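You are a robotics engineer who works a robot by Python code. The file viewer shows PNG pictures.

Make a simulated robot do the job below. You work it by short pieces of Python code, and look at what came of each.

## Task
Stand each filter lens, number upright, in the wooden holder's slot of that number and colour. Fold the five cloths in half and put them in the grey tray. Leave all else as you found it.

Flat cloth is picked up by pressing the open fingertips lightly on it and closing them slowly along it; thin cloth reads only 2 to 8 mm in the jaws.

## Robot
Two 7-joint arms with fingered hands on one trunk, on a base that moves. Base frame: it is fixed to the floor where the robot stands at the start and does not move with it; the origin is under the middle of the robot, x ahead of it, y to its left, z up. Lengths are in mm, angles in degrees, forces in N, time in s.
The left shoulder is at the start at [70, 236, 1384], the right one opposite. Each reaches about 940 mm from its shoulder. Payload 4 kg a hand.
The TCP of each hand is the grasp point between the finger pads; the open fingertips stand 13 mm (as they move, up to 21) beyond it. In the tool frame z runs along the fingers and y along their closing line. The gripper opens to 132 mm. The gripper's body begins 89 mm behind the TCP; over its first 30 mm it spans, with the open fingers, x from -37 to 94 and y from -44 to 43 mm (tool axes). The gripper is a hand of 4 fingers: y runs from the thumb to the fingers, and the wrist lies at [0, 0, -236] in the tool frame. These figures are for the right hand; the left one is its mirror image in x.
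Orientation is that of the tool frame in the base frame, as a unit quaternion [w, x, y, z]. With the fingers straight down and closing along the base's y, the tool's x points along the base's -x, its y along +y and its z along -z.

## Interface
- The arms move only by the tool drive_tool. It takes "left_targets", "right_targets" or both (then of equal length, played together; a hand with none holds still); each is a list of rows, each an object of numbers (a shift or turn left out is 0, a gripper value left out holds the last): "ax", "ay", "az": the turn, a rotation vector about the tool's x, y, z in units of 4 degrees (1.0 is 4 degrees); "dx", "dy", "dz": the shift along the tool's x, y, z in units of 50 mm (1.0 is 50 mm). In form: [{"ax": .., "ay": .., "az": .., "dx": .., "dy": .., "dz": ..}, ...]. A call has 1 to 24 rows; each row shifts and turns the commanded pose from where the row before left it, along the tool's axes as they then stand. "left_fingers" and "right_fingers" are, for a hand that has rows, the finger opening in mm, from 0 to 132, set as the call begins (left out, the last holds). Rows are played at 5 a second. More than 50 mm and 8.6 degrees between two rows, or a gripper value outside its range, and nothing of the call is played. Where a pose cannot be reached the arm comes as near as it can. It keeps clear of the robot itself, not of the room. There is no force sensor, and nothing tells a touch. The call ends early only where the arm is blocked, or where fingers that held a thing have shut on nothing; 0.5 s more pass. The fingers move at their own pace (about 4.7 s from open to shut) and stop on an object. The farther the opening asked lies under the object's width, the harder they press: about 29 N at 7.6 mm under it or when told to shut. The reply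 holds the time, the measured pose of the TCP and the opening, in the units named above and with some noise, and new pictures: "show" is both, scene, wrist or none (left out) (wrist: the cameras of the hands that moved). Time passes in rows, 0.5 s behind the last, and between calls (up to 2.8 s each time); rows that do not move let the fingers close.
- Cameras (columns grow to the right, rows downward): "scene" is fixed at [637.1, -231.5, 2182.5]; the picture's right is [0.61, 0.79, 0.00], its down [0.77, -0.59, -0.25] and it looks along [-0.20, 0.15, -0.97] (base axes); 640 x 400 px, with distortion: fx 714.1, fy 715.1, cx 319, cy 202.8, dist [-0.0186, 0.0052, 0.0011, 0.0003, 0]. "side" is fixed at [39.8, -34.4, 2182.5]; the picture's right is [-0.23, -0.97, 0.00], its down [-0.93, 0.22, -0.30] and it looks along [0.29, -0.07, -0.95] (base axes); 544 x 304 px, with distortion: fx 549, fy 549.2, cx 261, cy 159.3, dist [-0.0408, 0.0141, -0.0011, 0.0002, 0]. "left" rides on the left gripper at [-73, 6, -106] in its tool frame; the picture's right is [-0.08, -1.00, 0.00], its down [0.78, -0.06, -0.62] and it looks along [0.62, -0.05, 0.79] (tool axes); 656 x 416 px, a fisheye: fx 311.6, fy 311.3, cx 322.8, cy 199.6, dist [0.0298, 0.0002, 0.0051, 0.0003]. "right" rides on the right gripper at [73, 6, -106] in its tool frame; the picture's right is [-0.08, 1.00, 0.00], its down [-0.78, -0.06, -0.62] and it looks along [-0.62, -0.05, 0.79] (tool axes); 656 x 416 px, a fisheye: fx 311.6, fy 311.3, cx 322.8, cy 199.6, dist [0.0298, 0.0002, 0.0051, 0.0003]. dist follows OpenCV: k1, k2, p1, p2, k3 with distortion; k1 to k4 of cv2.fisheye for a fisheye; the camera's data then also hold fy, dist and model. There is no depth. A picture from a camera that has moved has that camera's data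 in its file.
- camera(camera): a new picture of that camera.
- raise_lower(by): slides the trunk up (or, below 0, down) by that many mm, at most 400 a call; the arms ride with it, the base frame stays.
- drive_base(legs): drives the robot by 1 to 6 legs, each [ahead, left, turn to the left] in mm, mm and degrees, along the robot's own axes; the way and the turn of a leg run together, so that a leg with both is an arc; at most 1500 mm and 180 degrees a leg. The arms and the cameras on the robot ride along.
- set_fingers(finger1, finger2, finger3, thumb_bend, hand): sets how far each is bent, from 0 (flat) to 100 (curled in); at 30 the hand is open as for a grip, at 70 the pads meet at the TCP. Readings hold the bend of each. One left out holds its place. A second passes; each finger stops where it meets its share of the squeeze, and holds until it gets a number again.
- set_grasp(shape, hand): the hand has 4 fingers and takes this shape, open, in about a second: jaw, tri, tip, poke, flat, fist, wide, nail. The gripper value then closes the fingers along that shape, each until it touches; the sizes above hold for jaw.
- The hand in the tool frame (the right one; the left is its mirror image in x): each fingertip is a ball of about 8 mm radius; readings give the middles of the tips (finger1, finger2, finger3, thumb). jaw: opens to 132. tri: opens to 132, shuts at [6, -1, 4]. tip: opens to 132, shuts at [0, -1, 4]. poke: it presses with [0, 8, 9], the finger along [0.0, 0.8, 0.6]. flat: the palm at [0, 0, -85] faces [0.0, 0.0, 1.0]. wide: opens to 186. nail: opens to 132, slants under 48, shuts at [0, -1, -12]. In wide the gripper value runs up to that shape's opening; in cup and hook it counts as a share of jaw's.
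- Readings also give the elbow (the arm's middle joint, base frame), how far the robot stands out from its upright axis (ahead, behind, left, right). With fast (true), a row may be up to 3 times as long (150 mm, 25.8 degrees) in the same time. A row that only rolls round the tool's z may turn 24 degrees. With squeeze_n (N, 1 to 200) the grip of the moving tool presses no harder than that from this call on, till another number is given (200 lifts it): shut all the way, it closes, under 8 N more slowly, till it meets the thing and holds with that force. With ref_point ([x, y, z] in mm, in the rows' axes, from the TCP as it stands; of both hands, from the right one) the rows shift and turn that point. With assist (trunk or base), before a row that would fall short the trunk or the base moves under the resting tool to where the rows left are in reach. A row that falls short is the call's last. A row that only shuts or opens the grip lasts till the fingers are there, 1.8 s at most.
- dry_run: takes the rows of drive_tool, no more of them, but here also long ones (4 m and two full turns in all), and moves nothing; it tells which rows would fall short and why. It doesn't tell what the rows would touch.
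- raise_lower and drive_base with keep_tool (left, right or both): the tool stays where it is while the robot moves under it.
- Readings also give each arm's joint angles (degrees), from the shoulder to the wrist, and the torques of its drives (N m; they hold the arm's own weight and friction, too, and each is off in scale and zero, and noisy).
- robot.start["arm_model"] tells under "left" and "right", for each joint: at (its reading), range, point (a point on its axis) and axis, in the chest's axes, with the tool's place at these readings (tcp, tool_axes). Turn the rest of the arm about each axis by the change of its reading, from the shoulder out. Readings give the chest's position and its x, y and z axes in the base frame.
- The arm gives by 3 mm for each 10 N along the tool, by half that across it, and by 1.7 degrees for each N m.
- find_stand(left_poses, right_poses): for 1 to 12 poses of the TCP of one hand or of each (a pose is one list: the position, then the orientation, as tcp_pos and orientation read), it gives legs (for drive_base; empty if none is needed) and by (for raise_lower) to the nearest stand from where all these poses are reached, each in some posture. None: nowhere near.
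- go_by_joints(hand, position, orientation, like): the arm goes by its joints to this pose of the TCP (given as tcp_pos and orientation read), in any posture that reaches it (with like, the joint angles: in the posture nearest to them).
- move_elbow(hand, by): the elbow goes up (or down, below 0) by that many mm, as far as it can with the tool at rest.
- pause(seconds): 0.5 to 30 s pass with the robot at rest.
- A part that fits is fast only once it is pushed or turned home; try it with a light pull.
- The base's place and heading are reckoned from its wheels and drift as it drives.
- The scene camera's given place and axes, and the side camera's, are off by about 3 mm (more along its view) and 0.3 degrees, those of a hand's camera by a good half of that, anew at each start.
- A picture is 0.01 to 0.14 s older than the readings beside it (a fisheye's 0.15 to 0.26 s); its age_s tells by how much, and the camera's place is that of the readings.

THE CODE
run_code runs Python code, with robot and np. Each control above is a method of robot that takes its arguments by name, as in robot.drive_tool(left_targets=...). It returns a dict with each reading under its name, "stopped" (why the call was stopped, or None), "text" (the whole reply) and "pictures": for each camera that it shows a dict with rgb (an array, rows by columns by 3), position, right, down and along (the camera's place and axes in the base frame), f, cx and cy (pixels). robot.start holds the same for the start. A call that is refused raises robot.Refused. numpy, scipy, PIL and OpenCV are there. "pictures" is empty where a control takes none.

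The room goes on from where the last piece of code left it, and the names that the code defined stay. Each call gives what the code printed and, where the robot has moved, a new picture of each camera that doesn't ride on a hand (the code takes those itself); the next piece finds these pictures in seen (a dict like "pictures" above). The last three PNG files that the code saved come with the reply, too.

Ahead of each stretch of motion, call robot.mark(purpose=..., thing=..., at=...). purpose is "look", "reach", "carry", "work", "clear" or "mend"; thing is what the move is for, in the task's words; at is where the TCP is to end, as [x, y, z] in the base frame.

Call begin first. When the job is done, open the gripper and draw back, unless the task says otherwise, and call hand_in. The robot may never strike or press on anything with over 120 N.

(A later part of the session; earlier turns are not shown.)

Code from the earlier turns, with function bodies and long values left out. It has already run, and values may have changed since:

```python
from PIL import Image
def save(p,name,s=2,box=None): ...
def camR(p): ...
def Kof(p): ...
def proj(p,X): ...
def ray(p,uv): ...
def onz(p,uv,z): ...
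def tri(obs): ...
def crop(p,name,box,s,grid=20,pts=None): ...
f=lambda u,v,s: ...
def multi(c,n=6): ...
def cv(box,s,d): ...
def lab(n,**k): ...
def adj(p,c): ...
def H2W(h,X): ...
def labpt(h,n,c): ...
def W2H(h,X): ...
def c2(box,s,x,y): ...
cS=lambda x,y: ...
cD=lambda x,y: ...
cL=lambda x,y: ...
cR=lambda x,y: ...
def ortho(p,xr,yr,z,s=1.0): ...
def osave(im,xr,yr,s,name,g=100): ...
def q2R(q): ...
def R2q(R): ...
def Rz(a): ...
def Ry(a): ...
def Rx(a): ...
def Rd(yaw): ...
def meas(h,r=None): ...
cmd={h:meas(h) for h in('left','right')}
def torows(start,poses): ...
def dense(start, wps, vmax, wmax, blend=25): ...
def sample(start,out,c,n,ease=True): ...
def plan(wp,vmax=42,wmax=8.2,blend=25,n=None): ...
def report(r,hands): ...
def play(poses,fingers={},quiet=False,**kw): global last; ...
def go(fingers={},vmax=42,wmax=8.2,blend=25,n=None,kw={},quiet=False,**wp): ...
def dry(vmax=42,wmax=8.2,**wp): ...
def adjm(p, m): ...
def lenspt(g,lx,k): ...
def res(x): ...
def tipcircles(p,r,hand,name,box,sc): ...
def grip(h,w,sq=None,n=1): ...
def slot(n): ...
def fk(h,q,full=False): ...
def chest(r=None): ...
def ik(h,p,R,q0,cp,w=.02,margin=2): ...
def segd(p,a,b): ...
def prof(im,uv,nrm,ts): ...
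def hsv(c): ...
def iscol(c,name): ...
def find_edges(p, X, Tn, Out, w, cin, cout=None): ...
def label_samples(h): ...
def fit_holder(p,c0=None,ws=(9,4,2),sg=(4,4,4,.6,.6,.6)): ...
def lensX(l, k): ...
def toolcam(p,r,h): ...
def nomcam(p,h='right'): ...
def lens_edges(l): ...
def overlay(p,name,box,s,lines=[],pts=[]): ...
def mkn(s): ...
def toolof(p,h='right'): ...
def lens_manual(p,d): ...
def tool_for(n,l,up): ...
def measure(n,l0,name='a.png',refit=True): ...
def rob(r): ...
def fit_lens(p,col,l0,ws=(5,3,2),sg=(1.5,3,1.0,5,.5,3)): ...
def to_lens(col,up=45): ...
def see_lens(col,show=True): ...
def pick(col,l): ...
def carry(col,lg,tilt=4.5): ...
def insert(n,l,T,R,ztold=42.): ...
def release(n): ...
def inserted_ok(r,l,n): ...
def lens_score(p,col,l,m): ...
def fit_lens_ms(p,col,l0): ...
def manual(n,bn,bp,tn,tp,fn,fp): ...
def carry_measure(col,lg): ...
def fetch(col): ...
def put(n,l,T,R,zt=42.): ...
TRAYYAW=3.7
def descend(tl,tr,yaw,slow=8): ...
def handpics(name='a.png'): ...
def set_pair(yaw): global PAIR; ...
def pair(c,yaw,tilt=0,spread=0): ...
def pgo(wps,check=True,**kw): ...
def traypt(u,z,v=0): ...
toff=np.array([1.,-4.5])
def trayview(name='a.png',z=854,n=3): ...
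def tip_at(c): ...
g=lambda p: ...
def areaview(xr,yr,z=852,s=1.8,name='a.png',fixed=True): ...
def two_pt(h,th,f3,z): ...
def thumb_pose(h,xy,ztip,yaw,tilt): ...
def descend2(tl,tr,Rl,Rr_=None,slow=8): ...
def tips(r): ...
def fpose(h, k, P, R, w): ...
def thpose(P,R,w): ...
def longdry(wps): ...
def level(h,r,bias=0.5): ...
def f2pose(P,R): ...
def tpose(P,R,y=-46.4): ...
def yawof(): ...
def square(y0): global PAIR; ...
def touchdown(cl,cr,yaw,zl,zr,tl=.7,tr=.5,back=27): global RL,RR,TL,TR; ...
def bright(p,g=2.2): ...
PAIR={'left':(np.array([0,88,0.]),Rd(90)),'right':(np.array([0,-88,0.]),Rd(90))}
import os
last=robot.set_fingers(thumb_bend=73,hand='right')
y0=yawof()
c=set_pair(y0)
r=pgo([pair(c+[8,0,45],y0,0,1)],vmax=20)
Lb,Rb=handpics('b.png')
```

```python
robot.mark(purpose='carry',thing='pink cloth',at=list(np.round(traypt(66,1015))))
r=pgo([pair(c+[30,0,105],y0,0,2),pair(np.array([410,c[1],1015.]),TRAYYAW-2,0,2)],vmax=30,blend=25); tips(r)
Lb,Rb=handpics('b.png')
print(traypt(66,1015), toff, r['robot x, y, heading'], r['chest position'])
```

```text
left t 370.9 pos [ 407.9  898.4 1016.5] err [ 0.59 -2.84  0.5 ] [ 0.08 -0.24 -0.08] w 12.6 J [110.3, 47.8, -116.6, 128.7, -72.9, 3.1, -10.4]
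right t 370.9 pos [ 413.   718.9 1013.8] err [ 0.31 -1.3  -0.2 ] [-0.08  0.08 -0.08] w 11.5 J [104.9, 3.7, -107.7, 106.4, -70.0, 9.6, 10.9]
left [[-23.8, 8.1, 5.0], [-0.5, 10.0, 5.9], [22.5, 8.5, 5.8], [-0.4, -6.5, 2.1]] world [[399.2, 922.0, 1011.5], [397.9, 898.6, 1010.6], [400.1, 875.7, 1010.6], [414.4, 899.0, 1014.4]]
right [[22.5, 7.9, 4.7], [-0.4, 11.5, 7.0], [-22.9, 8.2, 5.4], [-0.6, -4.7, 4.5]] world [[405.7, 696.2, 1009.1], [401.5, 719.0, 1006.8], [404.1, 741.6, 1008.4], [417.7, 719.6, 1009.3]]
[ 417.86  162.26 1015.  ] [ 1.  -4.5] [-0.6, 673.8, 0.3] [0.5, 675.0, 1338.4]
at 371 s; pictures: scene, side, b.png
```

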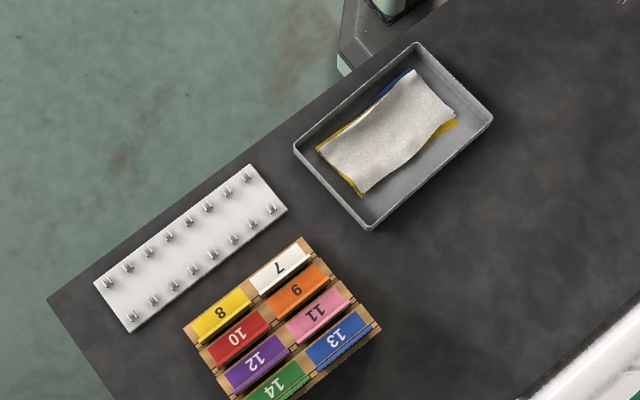

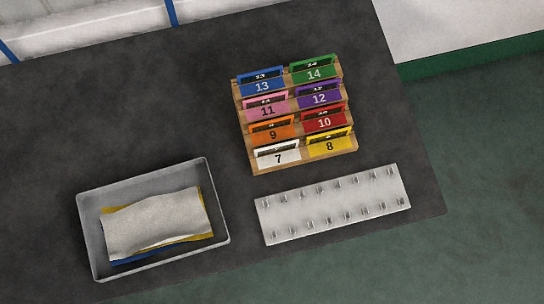

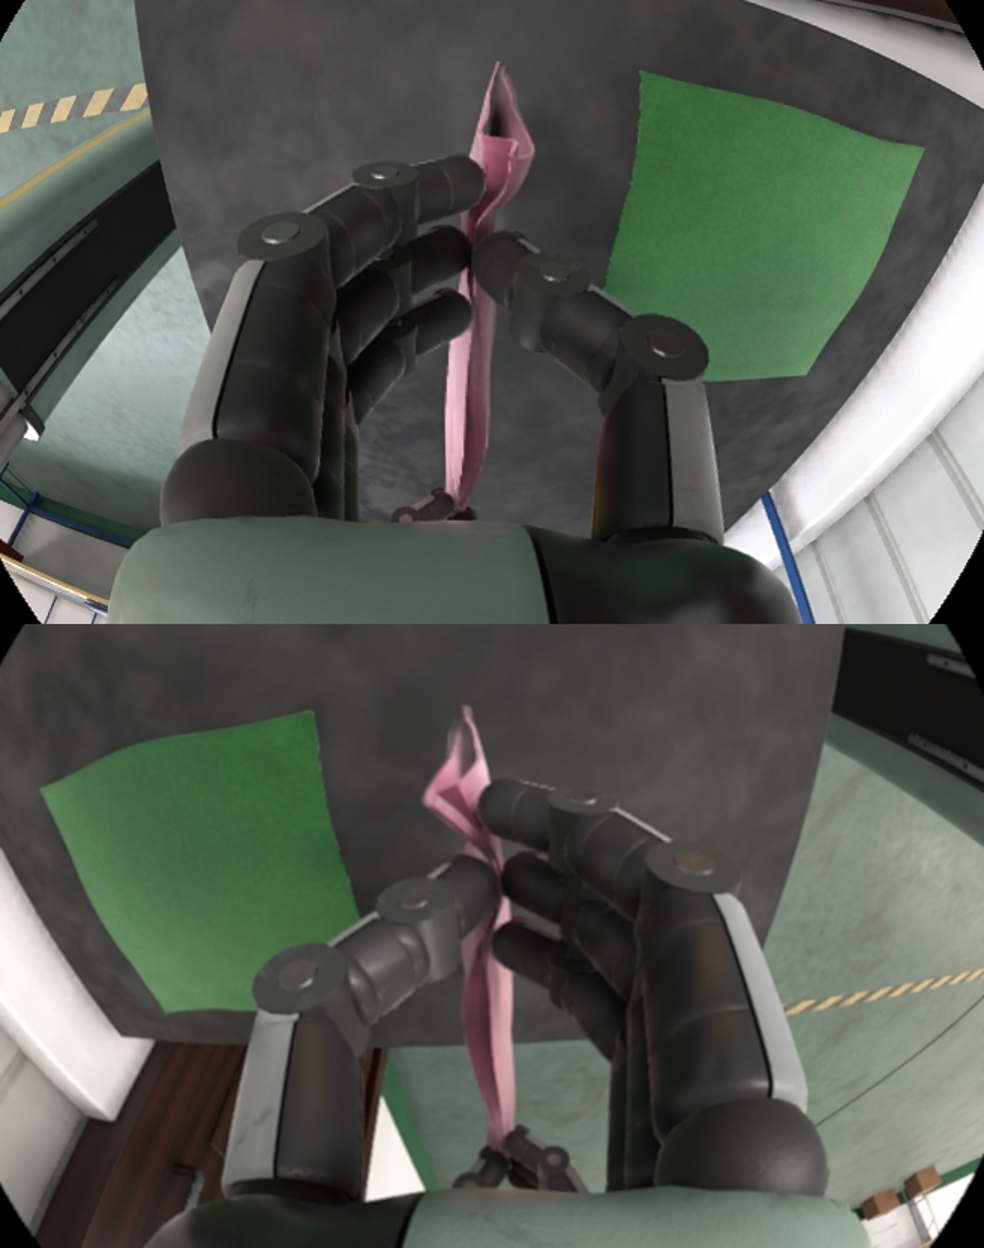

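```python
GL,GR=areaview((470,800),(650,980),852,1.8,'c.png',fixed=False)
robot.mark(purpose='carry',thing='pink cloth',at=list(np.round(traypt(66,1015))))
r=robot.drive_base(legs=[[0,-285,0]]); last=r
for h in cmd: cmd[h]=meas(h)
print(r['robot x, y, heading'], r['stopped'], cmd)
Lb,Rb,Sn=trayview('a.png',z=889)
```

```text
[-3.9, 385.3, 0.9] None {'left': (array([ 407.3,  607.2, 1017. ]), array([[ 0.03, -1.  ,  0.  ],
       [-1.  , -0.03,  0.01],
       [-0.01, -0.  , -1.  ]])), 'right': (array([ 413.4,  427.2, 1014.1]), array([[ 0.03, -1.  , -0.  ],
       [-1.  , -0.03,  0.  ],
       [-0.  , -0.  , -1.  ]]))}
at 374 s; pictures: scene, side, c.png, a.png
```

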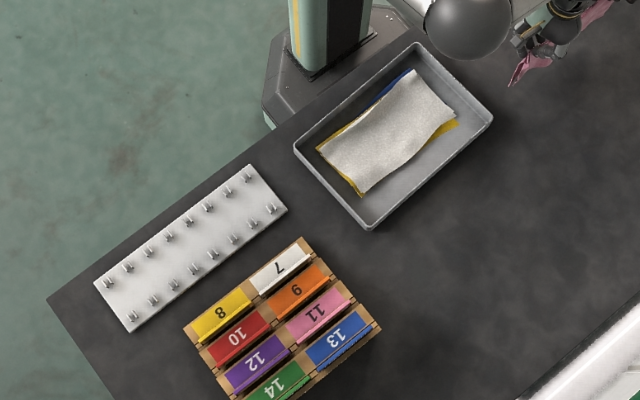

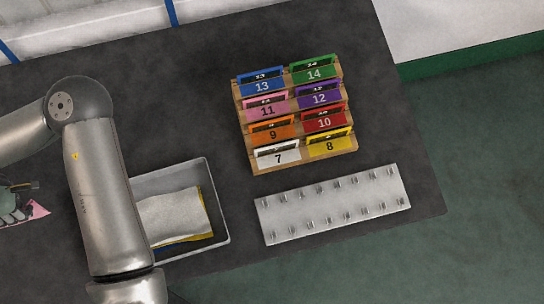

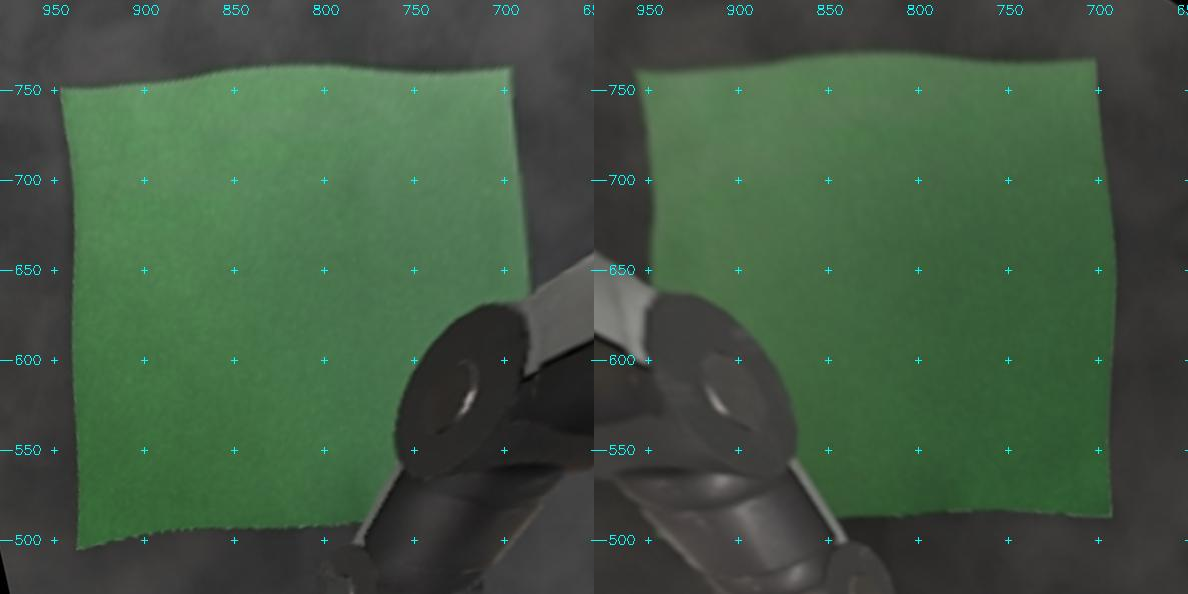

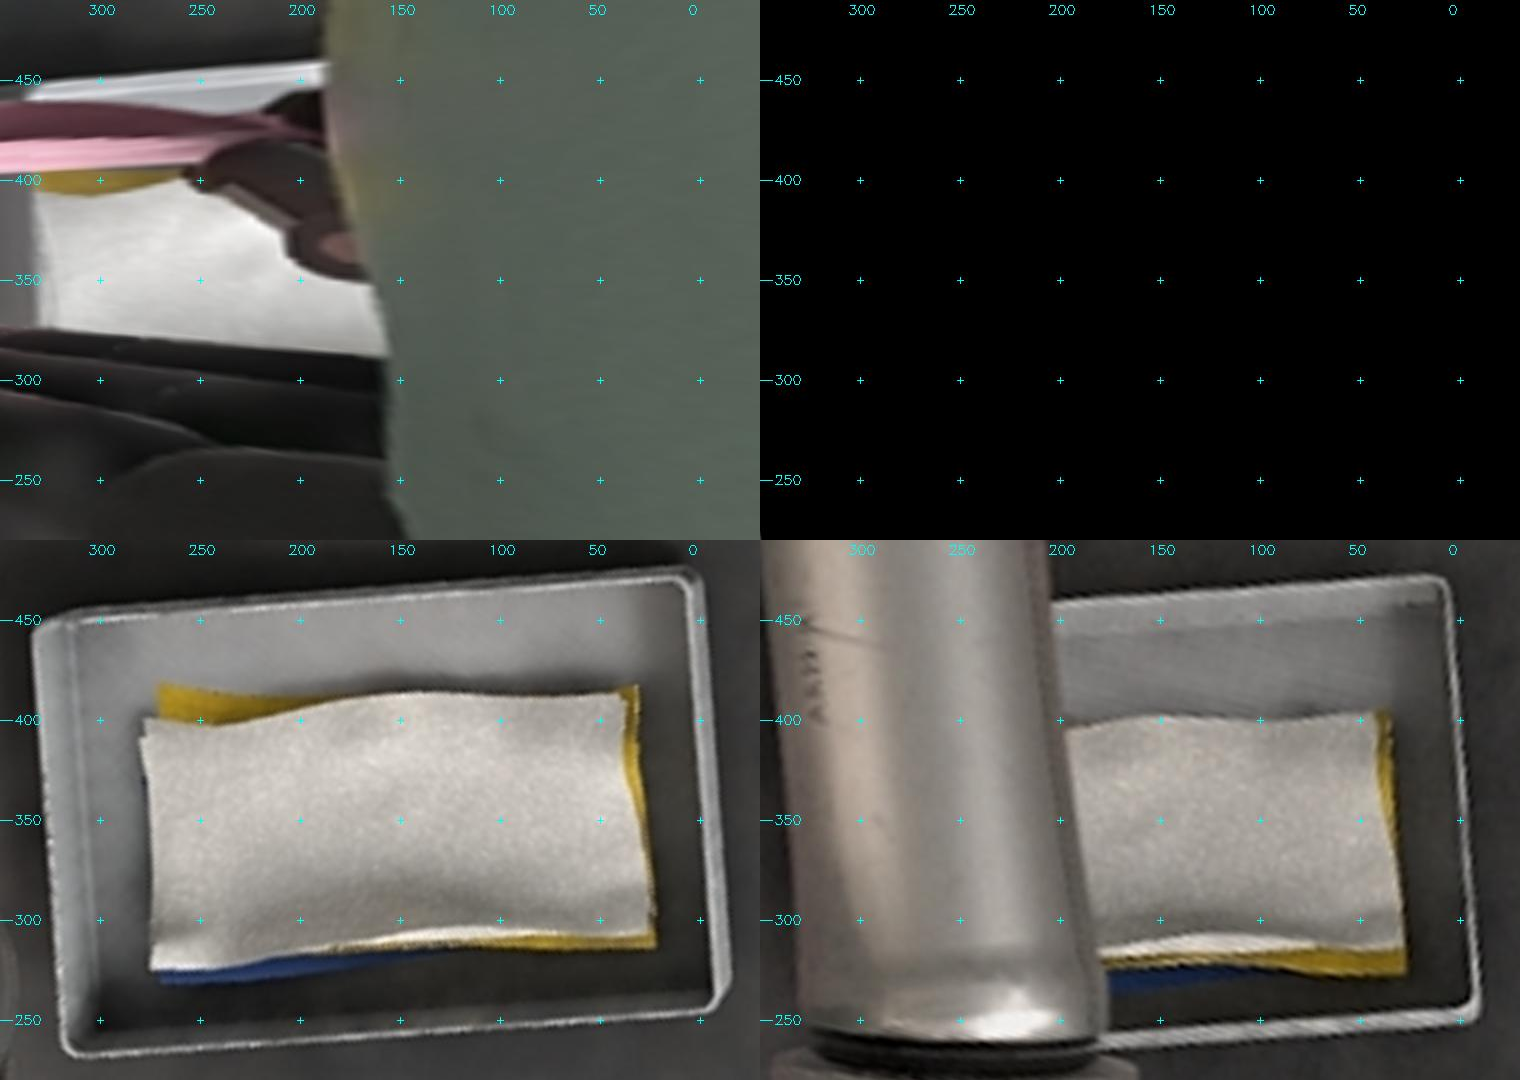

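```python
Y=TRAYYAW
r=pgo([pair(traypt(64,1012),Y,0,2)],vmax=36); tips(r)
Lb,Rb,Sn=trayview('a.png',z=889); handpics('b.png');
```

```text
left t 377.9 pos [ 409.8  255.9 1013.7] err [-0.22  3.4   0.7 ] [-0.07 -0.25  0.03] w 12.6 J [104.9, -10.7, -106.9, 92.6, -69.6, 13.2, 16.5]
right t 377.9 pos [ 421.2   74.5 1012.8] err [-0.51  2.74  1.8 ] [-0.4  -0.09 -0.21] w 11.5 J [115.6, 60.9, -123.8, 125.1, -74.3, 3.2, -31.8]
left [[-23.8, 8.1, 5.0], [-0.5, 10.0, 5.9], [22.5, 8.5, 5.8], [-0.4, -6.5, 2.1]] world [[400.2, 279.1, 1008.6], [399.8, 255.7, 1007.8], [402.8, 232.9, 1007.9], [416.3, 256.7, 1011.6]]
right [[22.5, 7.9, 4.7], [-0.4, 13.2, 7.1], [-22.9, 8.2, 5.4], [0.2, -4.8, 3.4]] world [[414.7, 51.5, 1008.3], [408.0, 74.0, 1005.7], [411.6, 96.8, 1007.2], [426.0, 74.6, 1009.4]]
at 378 s; pictures: scene, side, a.png, b.png
```

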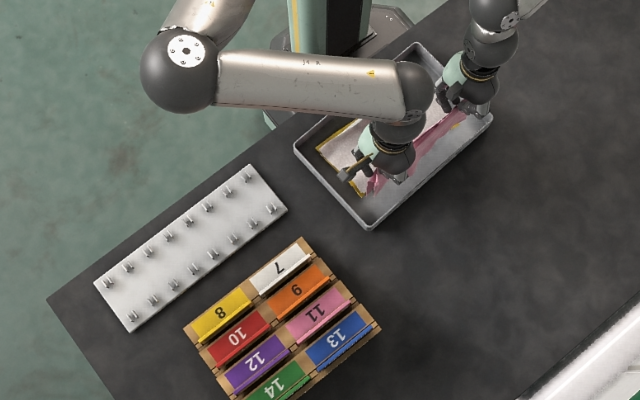

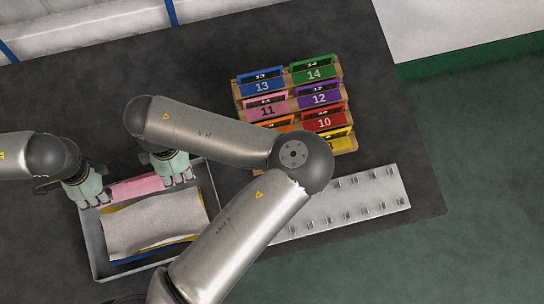

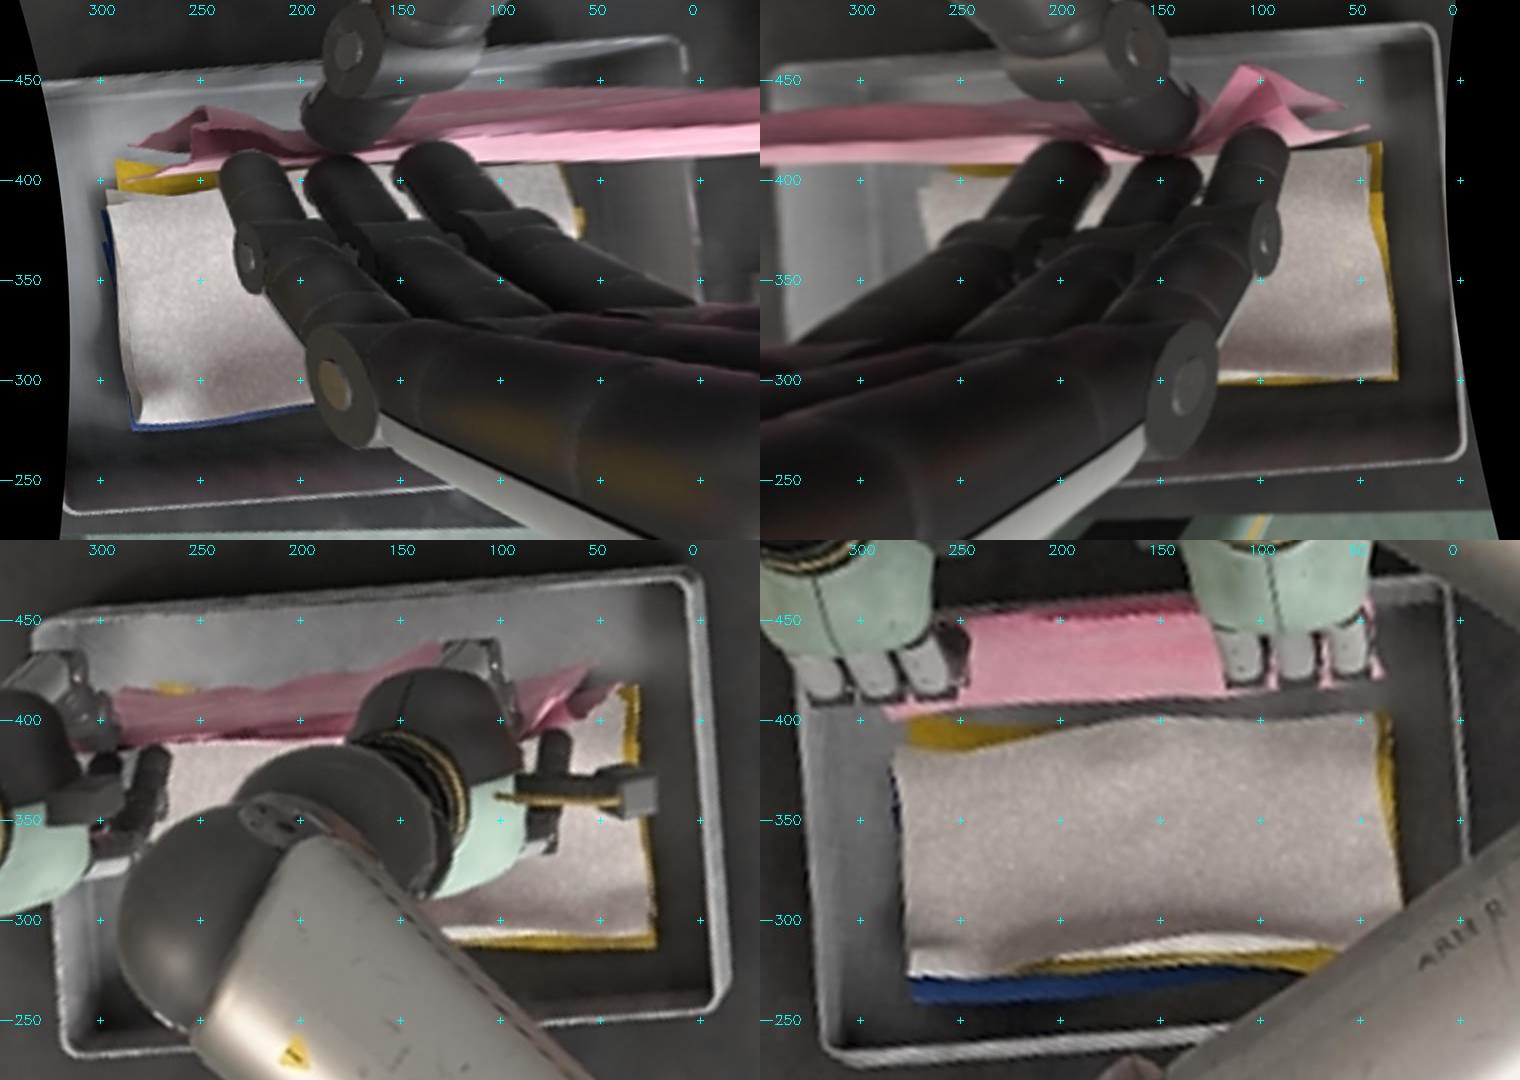

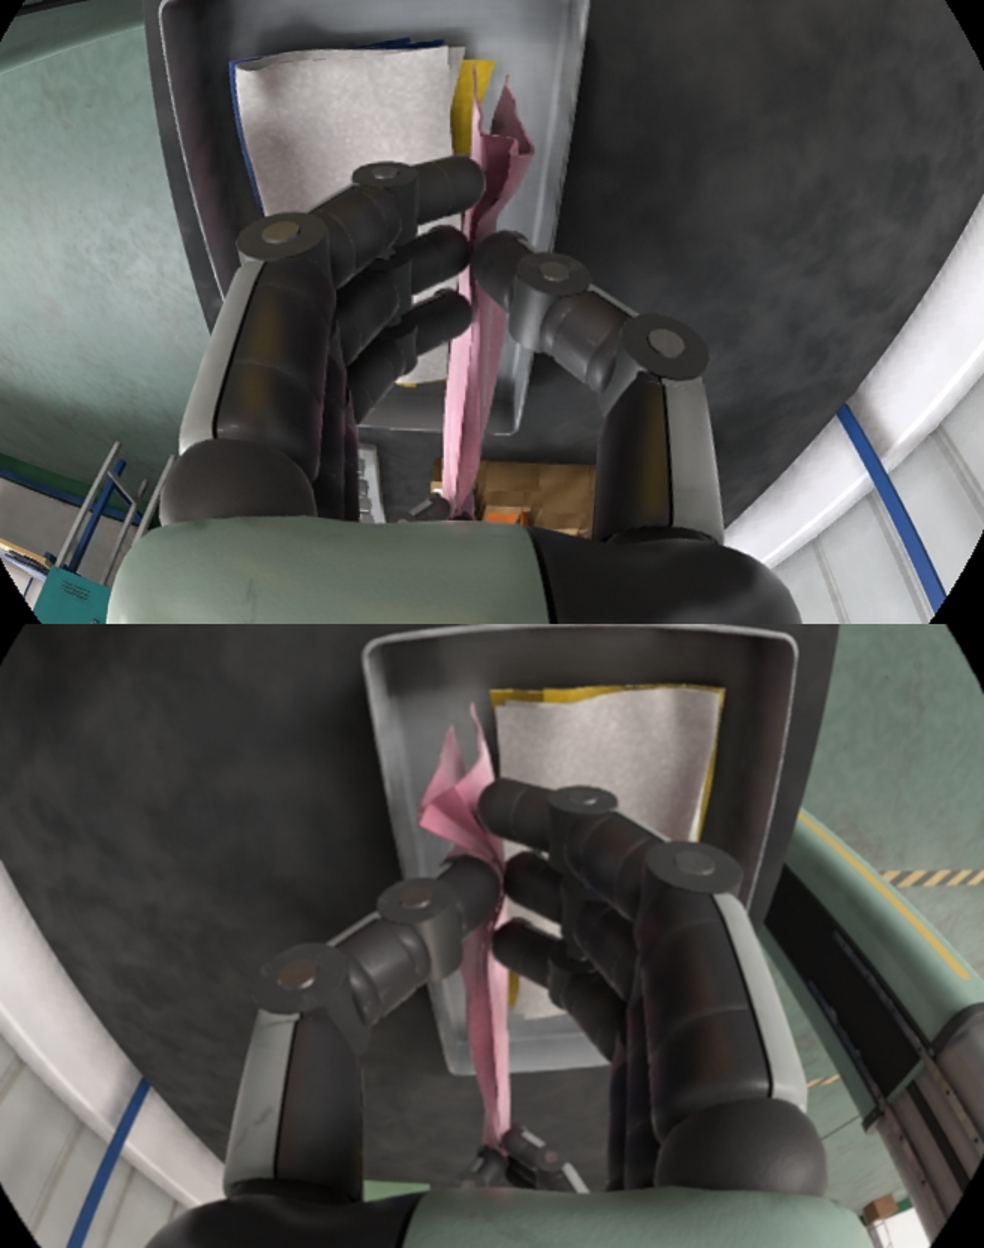

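```python
robot.mark(purpose='carry',thing='pink cloth',at=list(np.round(traypt(-50,898))))
r=pgo([pair(traypt(64,979),Y,0,2),pair(traypt(24,952),Y,-4,2),pair(traypt(-18,919),Y,-7,2),pair(traypt(-50,898),Y,-5,2)],vmax=16,blend=15); tips(r)
Lb,Rb,Sn=trayview('a.png',z=870); handpics('b.png');
```

```text
left t 382.0 pos [296.7 247.9 899.6] err [0.44 2.76 0.6 ] [-0.25 -0.12  0.18] w 12.6 J [90.2, -19.8, -113.4, 101.3, -69.6, -8.8, 33.6]
right t 382.0 pos [308.2  67.2 898.7] err [0.25 2.8  1.7 ] [-0.15 -0.2  -0.14] w 11.2 J [90.0, 75.6, -122.6, 138.2, -63.6, -28.1, -36.6]
left [[-23.8, 8.1, 5.0], [-0.5, 10.0, 5.9], [22.5, 8.5, 5.8], [-0.4, -6.5, 2.1]] world [[287.5, 271.1, 893.8], [287.3, 247.7, 892.8], [290.3, 224.9, 893.2], [303.3, 248.7, 898.1]]
right [[22.5, 7.9, 4.7], [-0.4, 13.2, 7.1], [-22.9, 8.2, 5.4], [0.2, -4.8, 3.4]] world [[302.2, 44.3, 893.4], [295.7, 66.8, 890.4], [299.1, 89.6, 892.5], [313.3, 67.3, 895.7]]
at 382 s; pictures: scene, side, a.png, b.png
```

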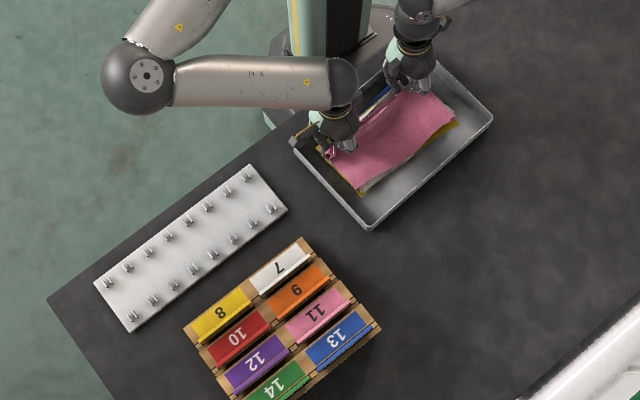

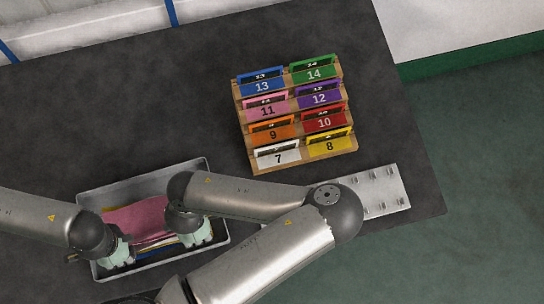

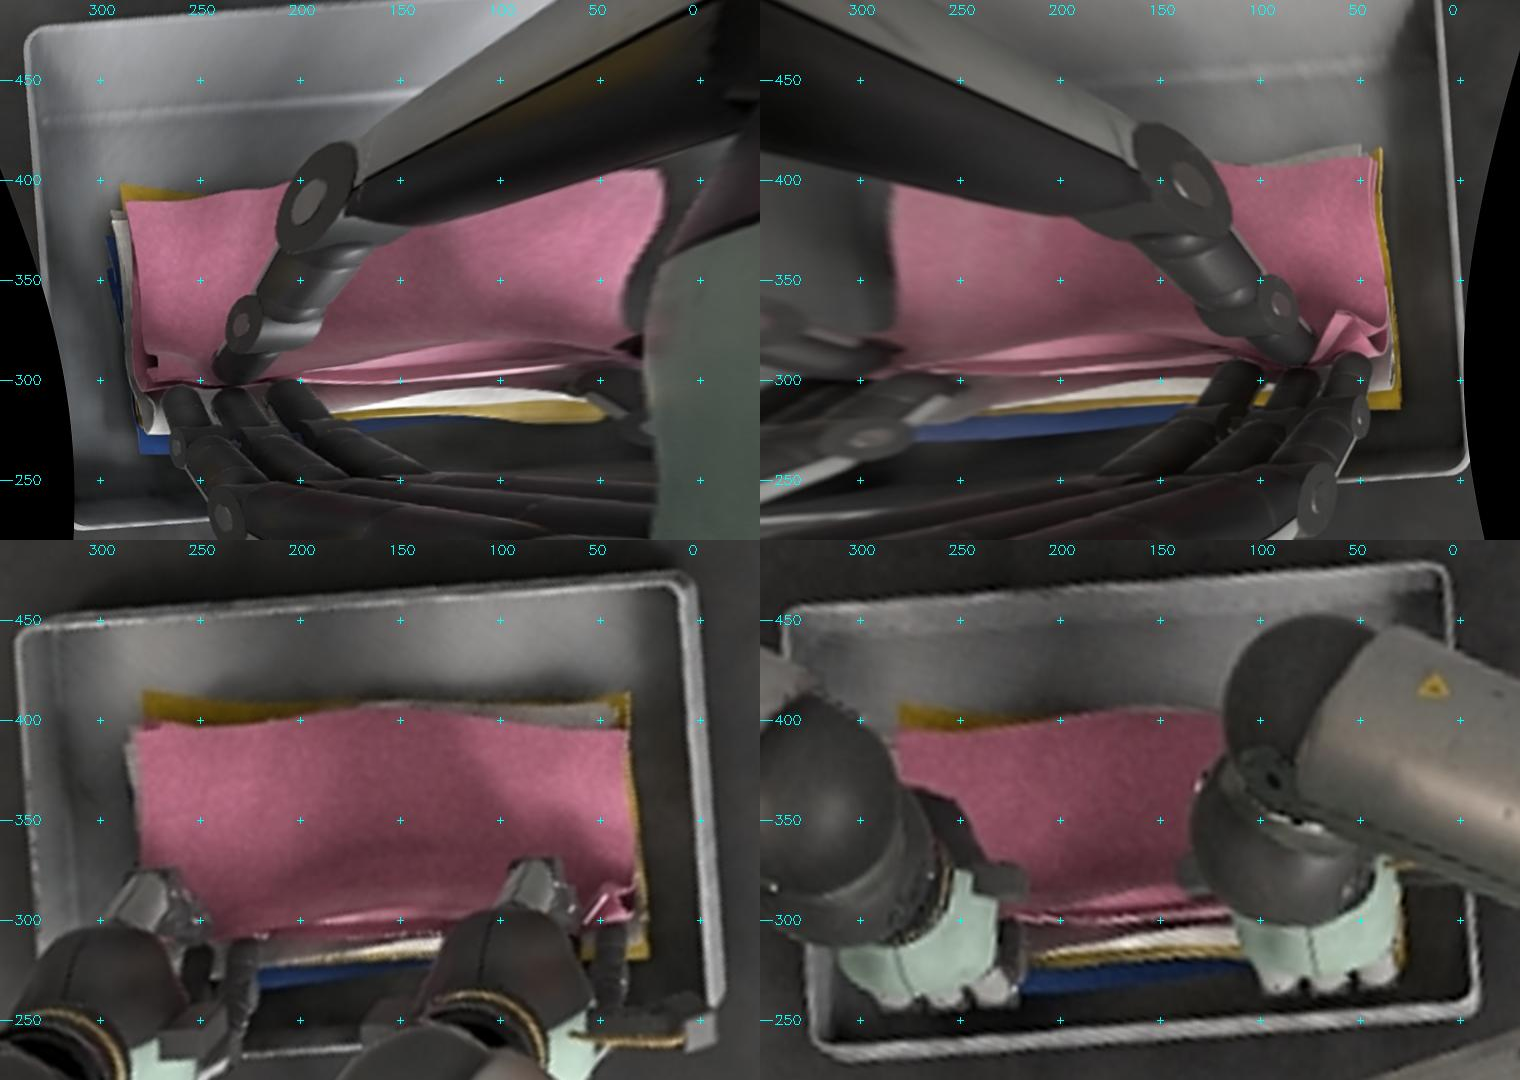

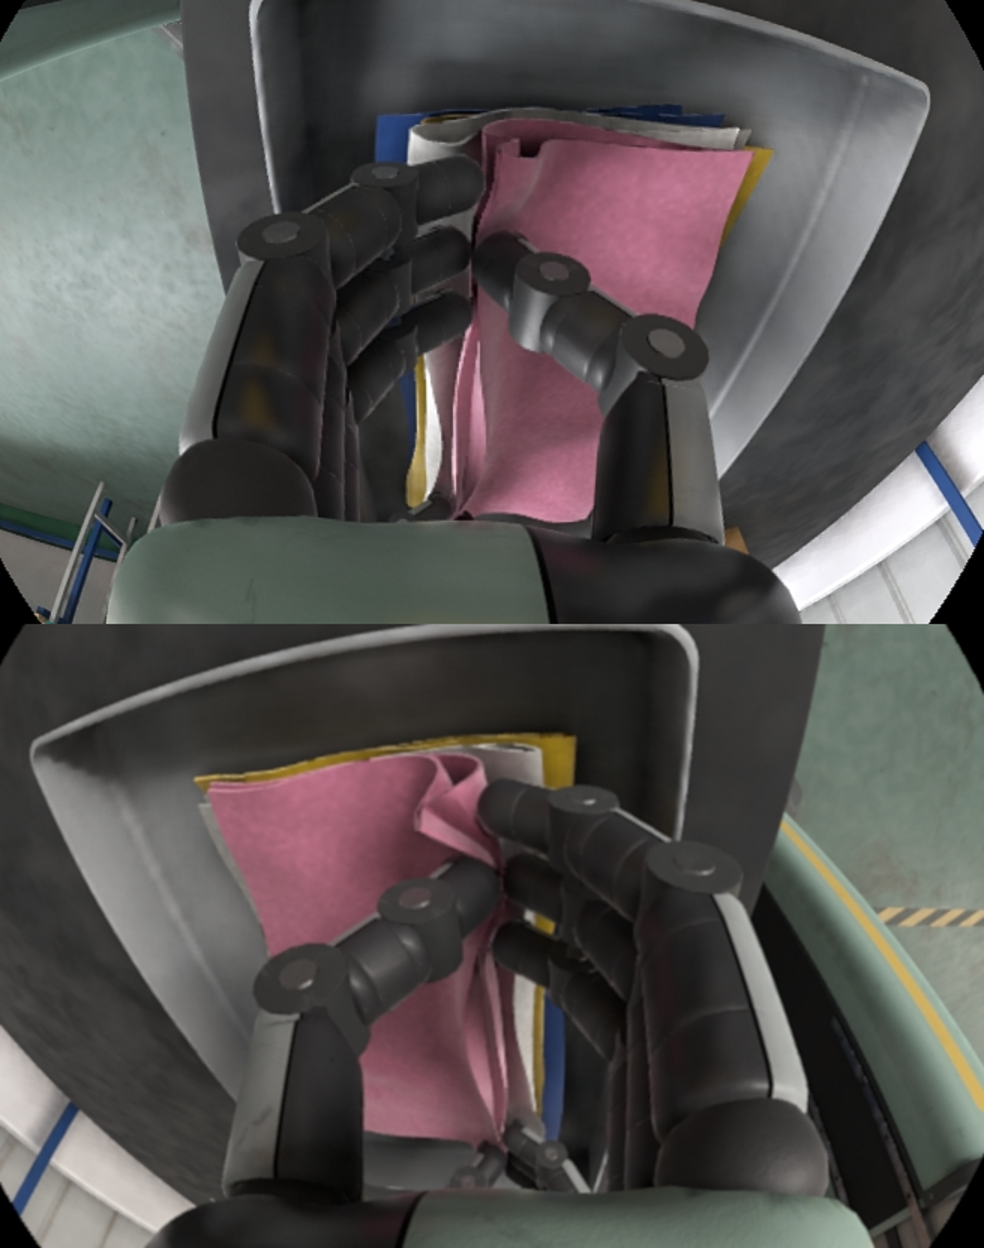

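```python
robot.mark(purpose='clear',thing='pink cloth',at=list(np.round(traypt(-15,960))))
last=robot.set_fingers(thumb_bend=40,hand='left')
last=robot.set_fingers(thumb_bend=40,hand='right')
handpics('c.png')
dz=5
r=pgo([pair(traypt(-60,906+dz),Y,-3,2),pair(traypt(-60,926+dz),Y,0,2),pair(traypt(-15,955+dz),Y,0,2)],vmax=22,blend=12); tips(r)
Lb,Rb,Sn=trayview('a.png',z=874); handpics('b.png');
```

```text
left t 386.6 pos [331.5 251.3 960.7] err [ 0.31  3.9  -0.3 ] [-0.25  0.07  0.03] w 56.2 J [95.5, -13.1, -105.9, 100.6, -71.9, 1.9, 26.3]
right t 386.6 pos [343.2  70.  960.8] err [0.32 3.34 1.8 ] [-0.   -0.   -0.05] w 55.4 J [100.5, 70.9, -116.8, 136.0, -75.7, -9.9, -29.9]
left [[-23.8, 8.1, 5.0], [-0.3, 7.2, 5.7], [22.5, 8.5, 5.8], [-0.2, -58.6, 4.3]] world [[321.9, 274.5, 955.6], [324.3, 251.1, 955.0], [324.5, 228.3, 955.0], [390.0, 255.3, 956.3]]
right [[22.5, 7.9, 4.7], [-0.2, 8.5, 5.9], [-22.9, 8.2, 5.4], [0.1, -58.9, 4.5]] world [[336.7, 47.0, 956.1], [334.7, 69.7, 954.9], [333.6, 92.3, 955.4], [402.0, 73.6, 956.3]]
at 387 s; pictures: scene, side, c.png, a.png, b.png
```

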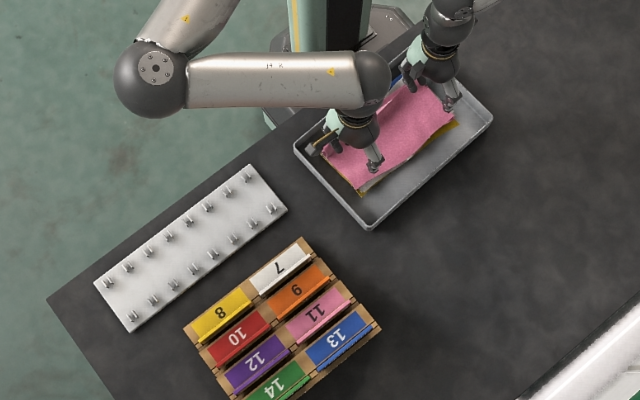

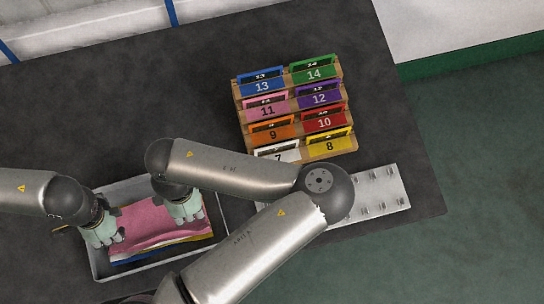

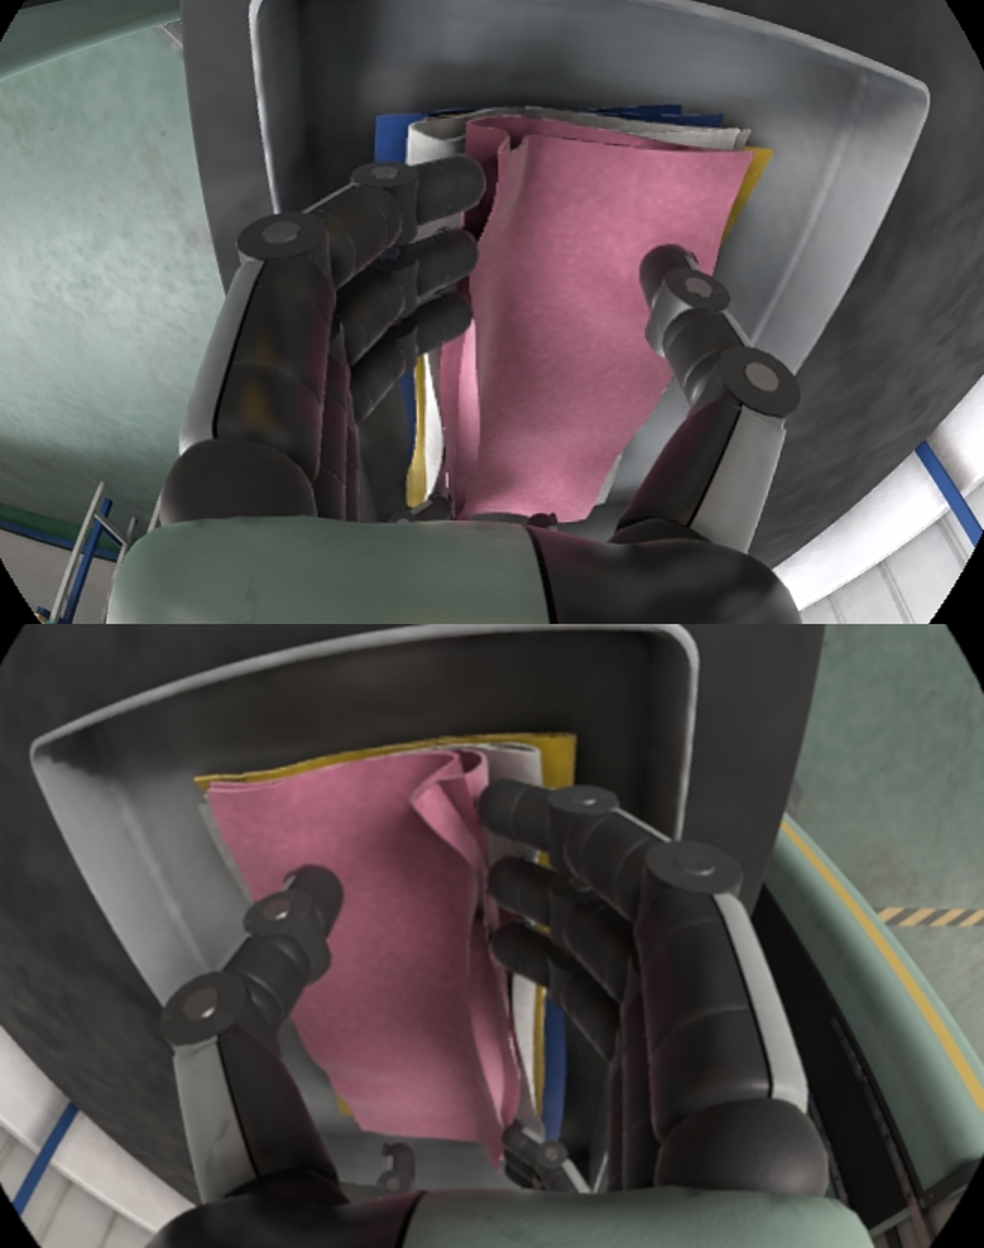

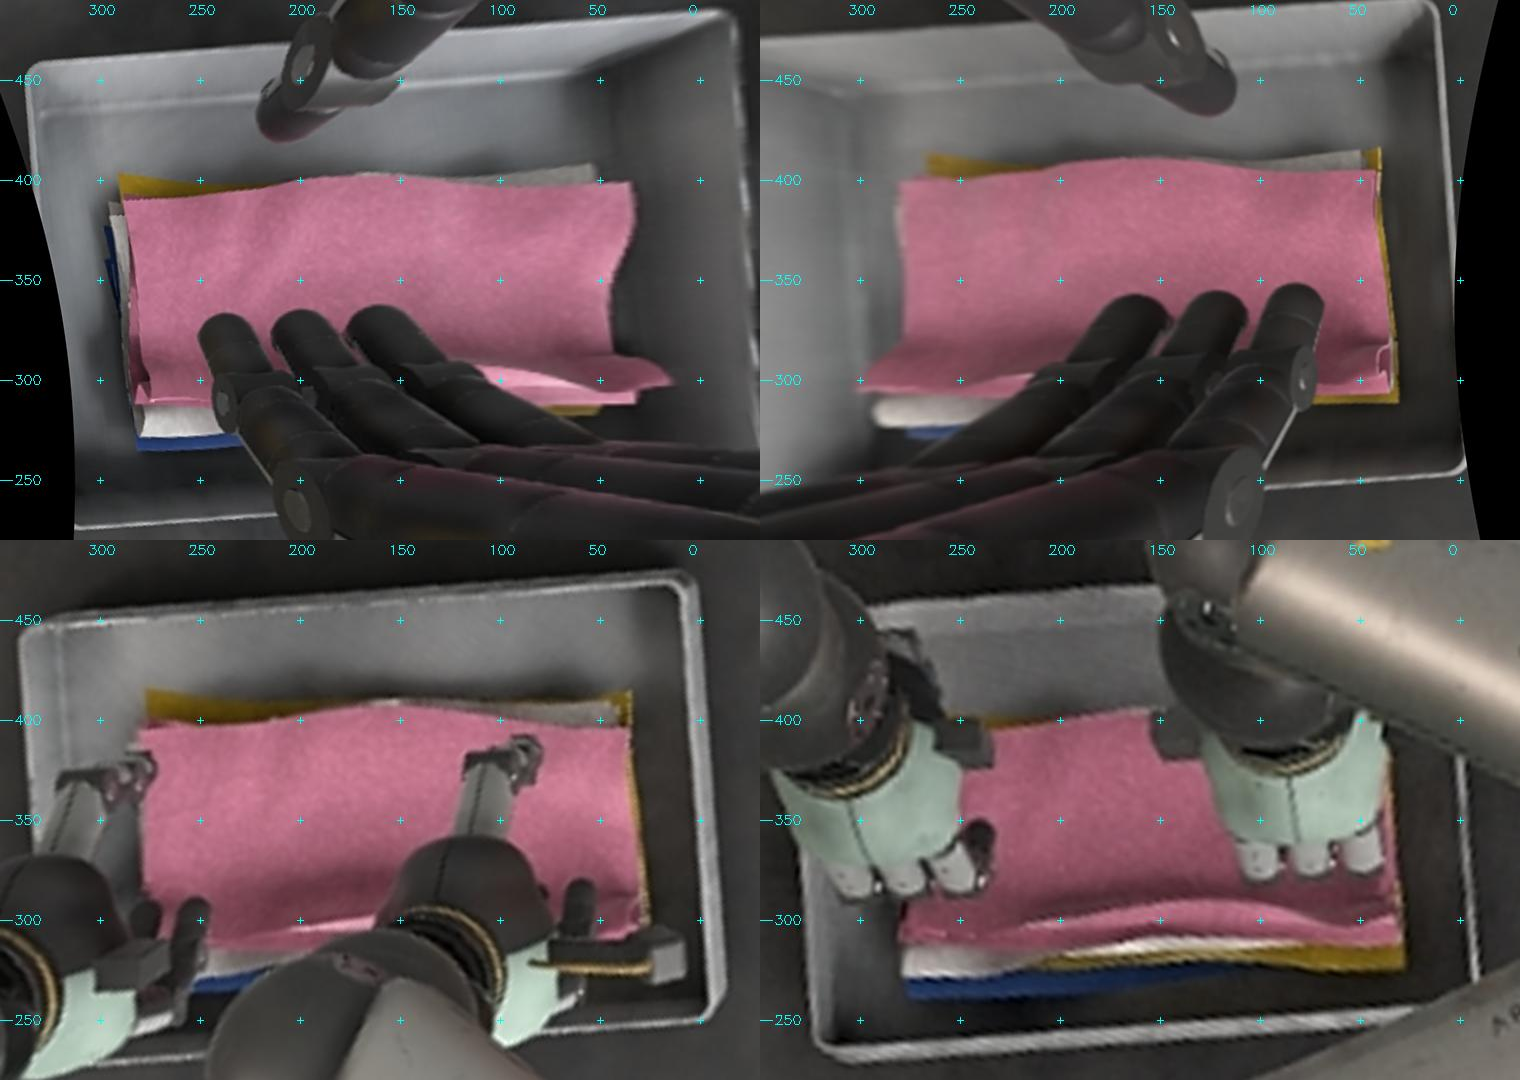

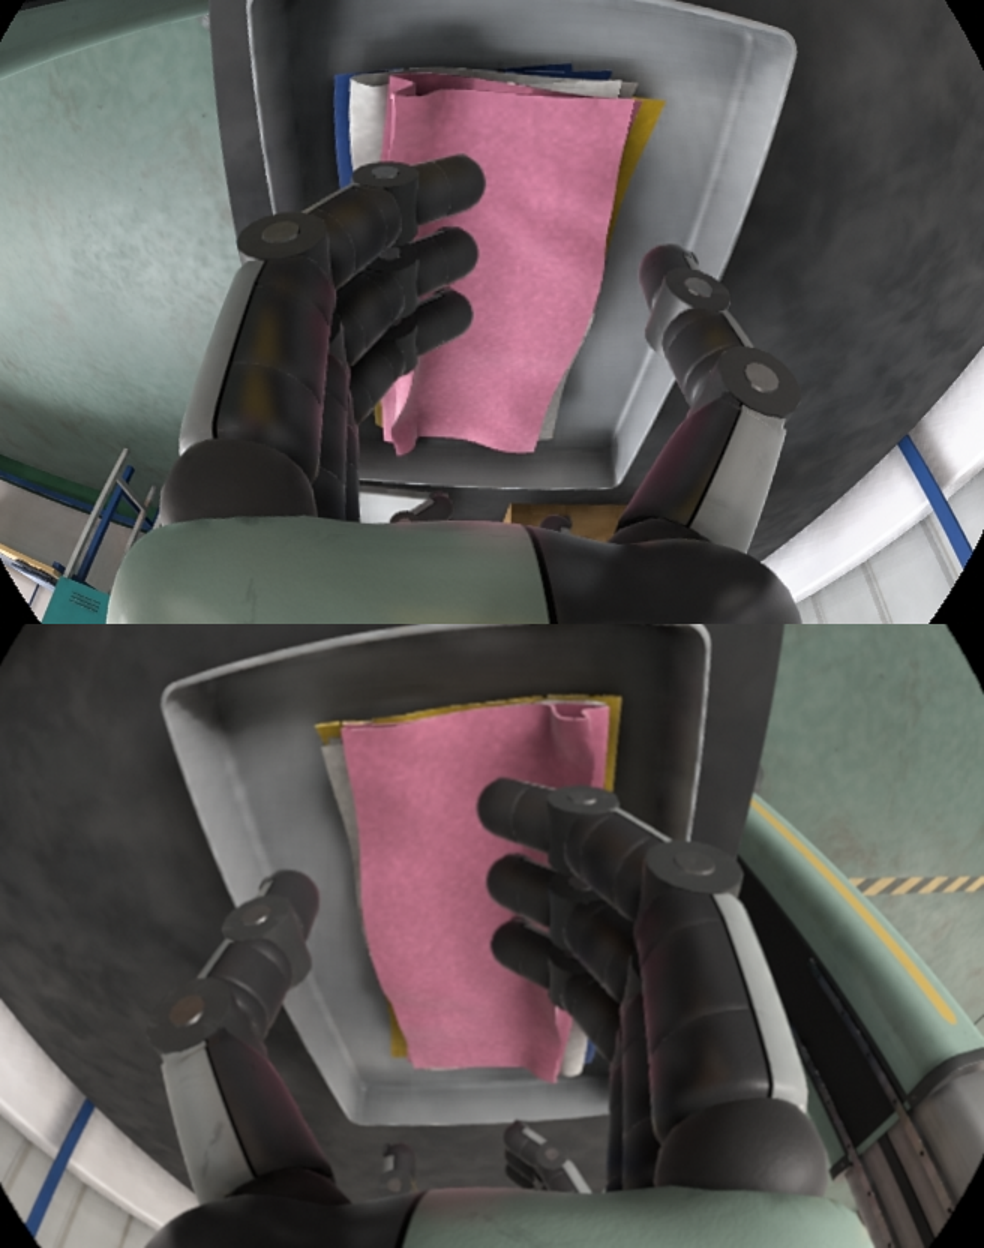

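```python
Lb=multi('left',8);Rb=multi('right',8)
crop(Lb,'t1.png',(210,30,450,130),5); crop(Rb,'t2.png',(200,30,440,130),5)
Image.fromarray(np.vstack([np.array(Image.open('t1.png')),np.array(Image.open('t2.png'))])).save('a.png')
crop(Lb,'t1.png',(230,230,390,330),7); crop(Rb,'t2.png',(250,230,410,330),7)
Image.fromarray(np.vstack([np.array(Image.open('t1.png')),np.array(Image.open('t2.png'))])).save('b.png')
os.remove('t1.png'); os.remove('t2.png')
Sd=multi('side',8); crop(Sd,'c.png',(80,170,240,290),7)
```

```text
at 387 s; pictures: a.png, b.png, c.png
```

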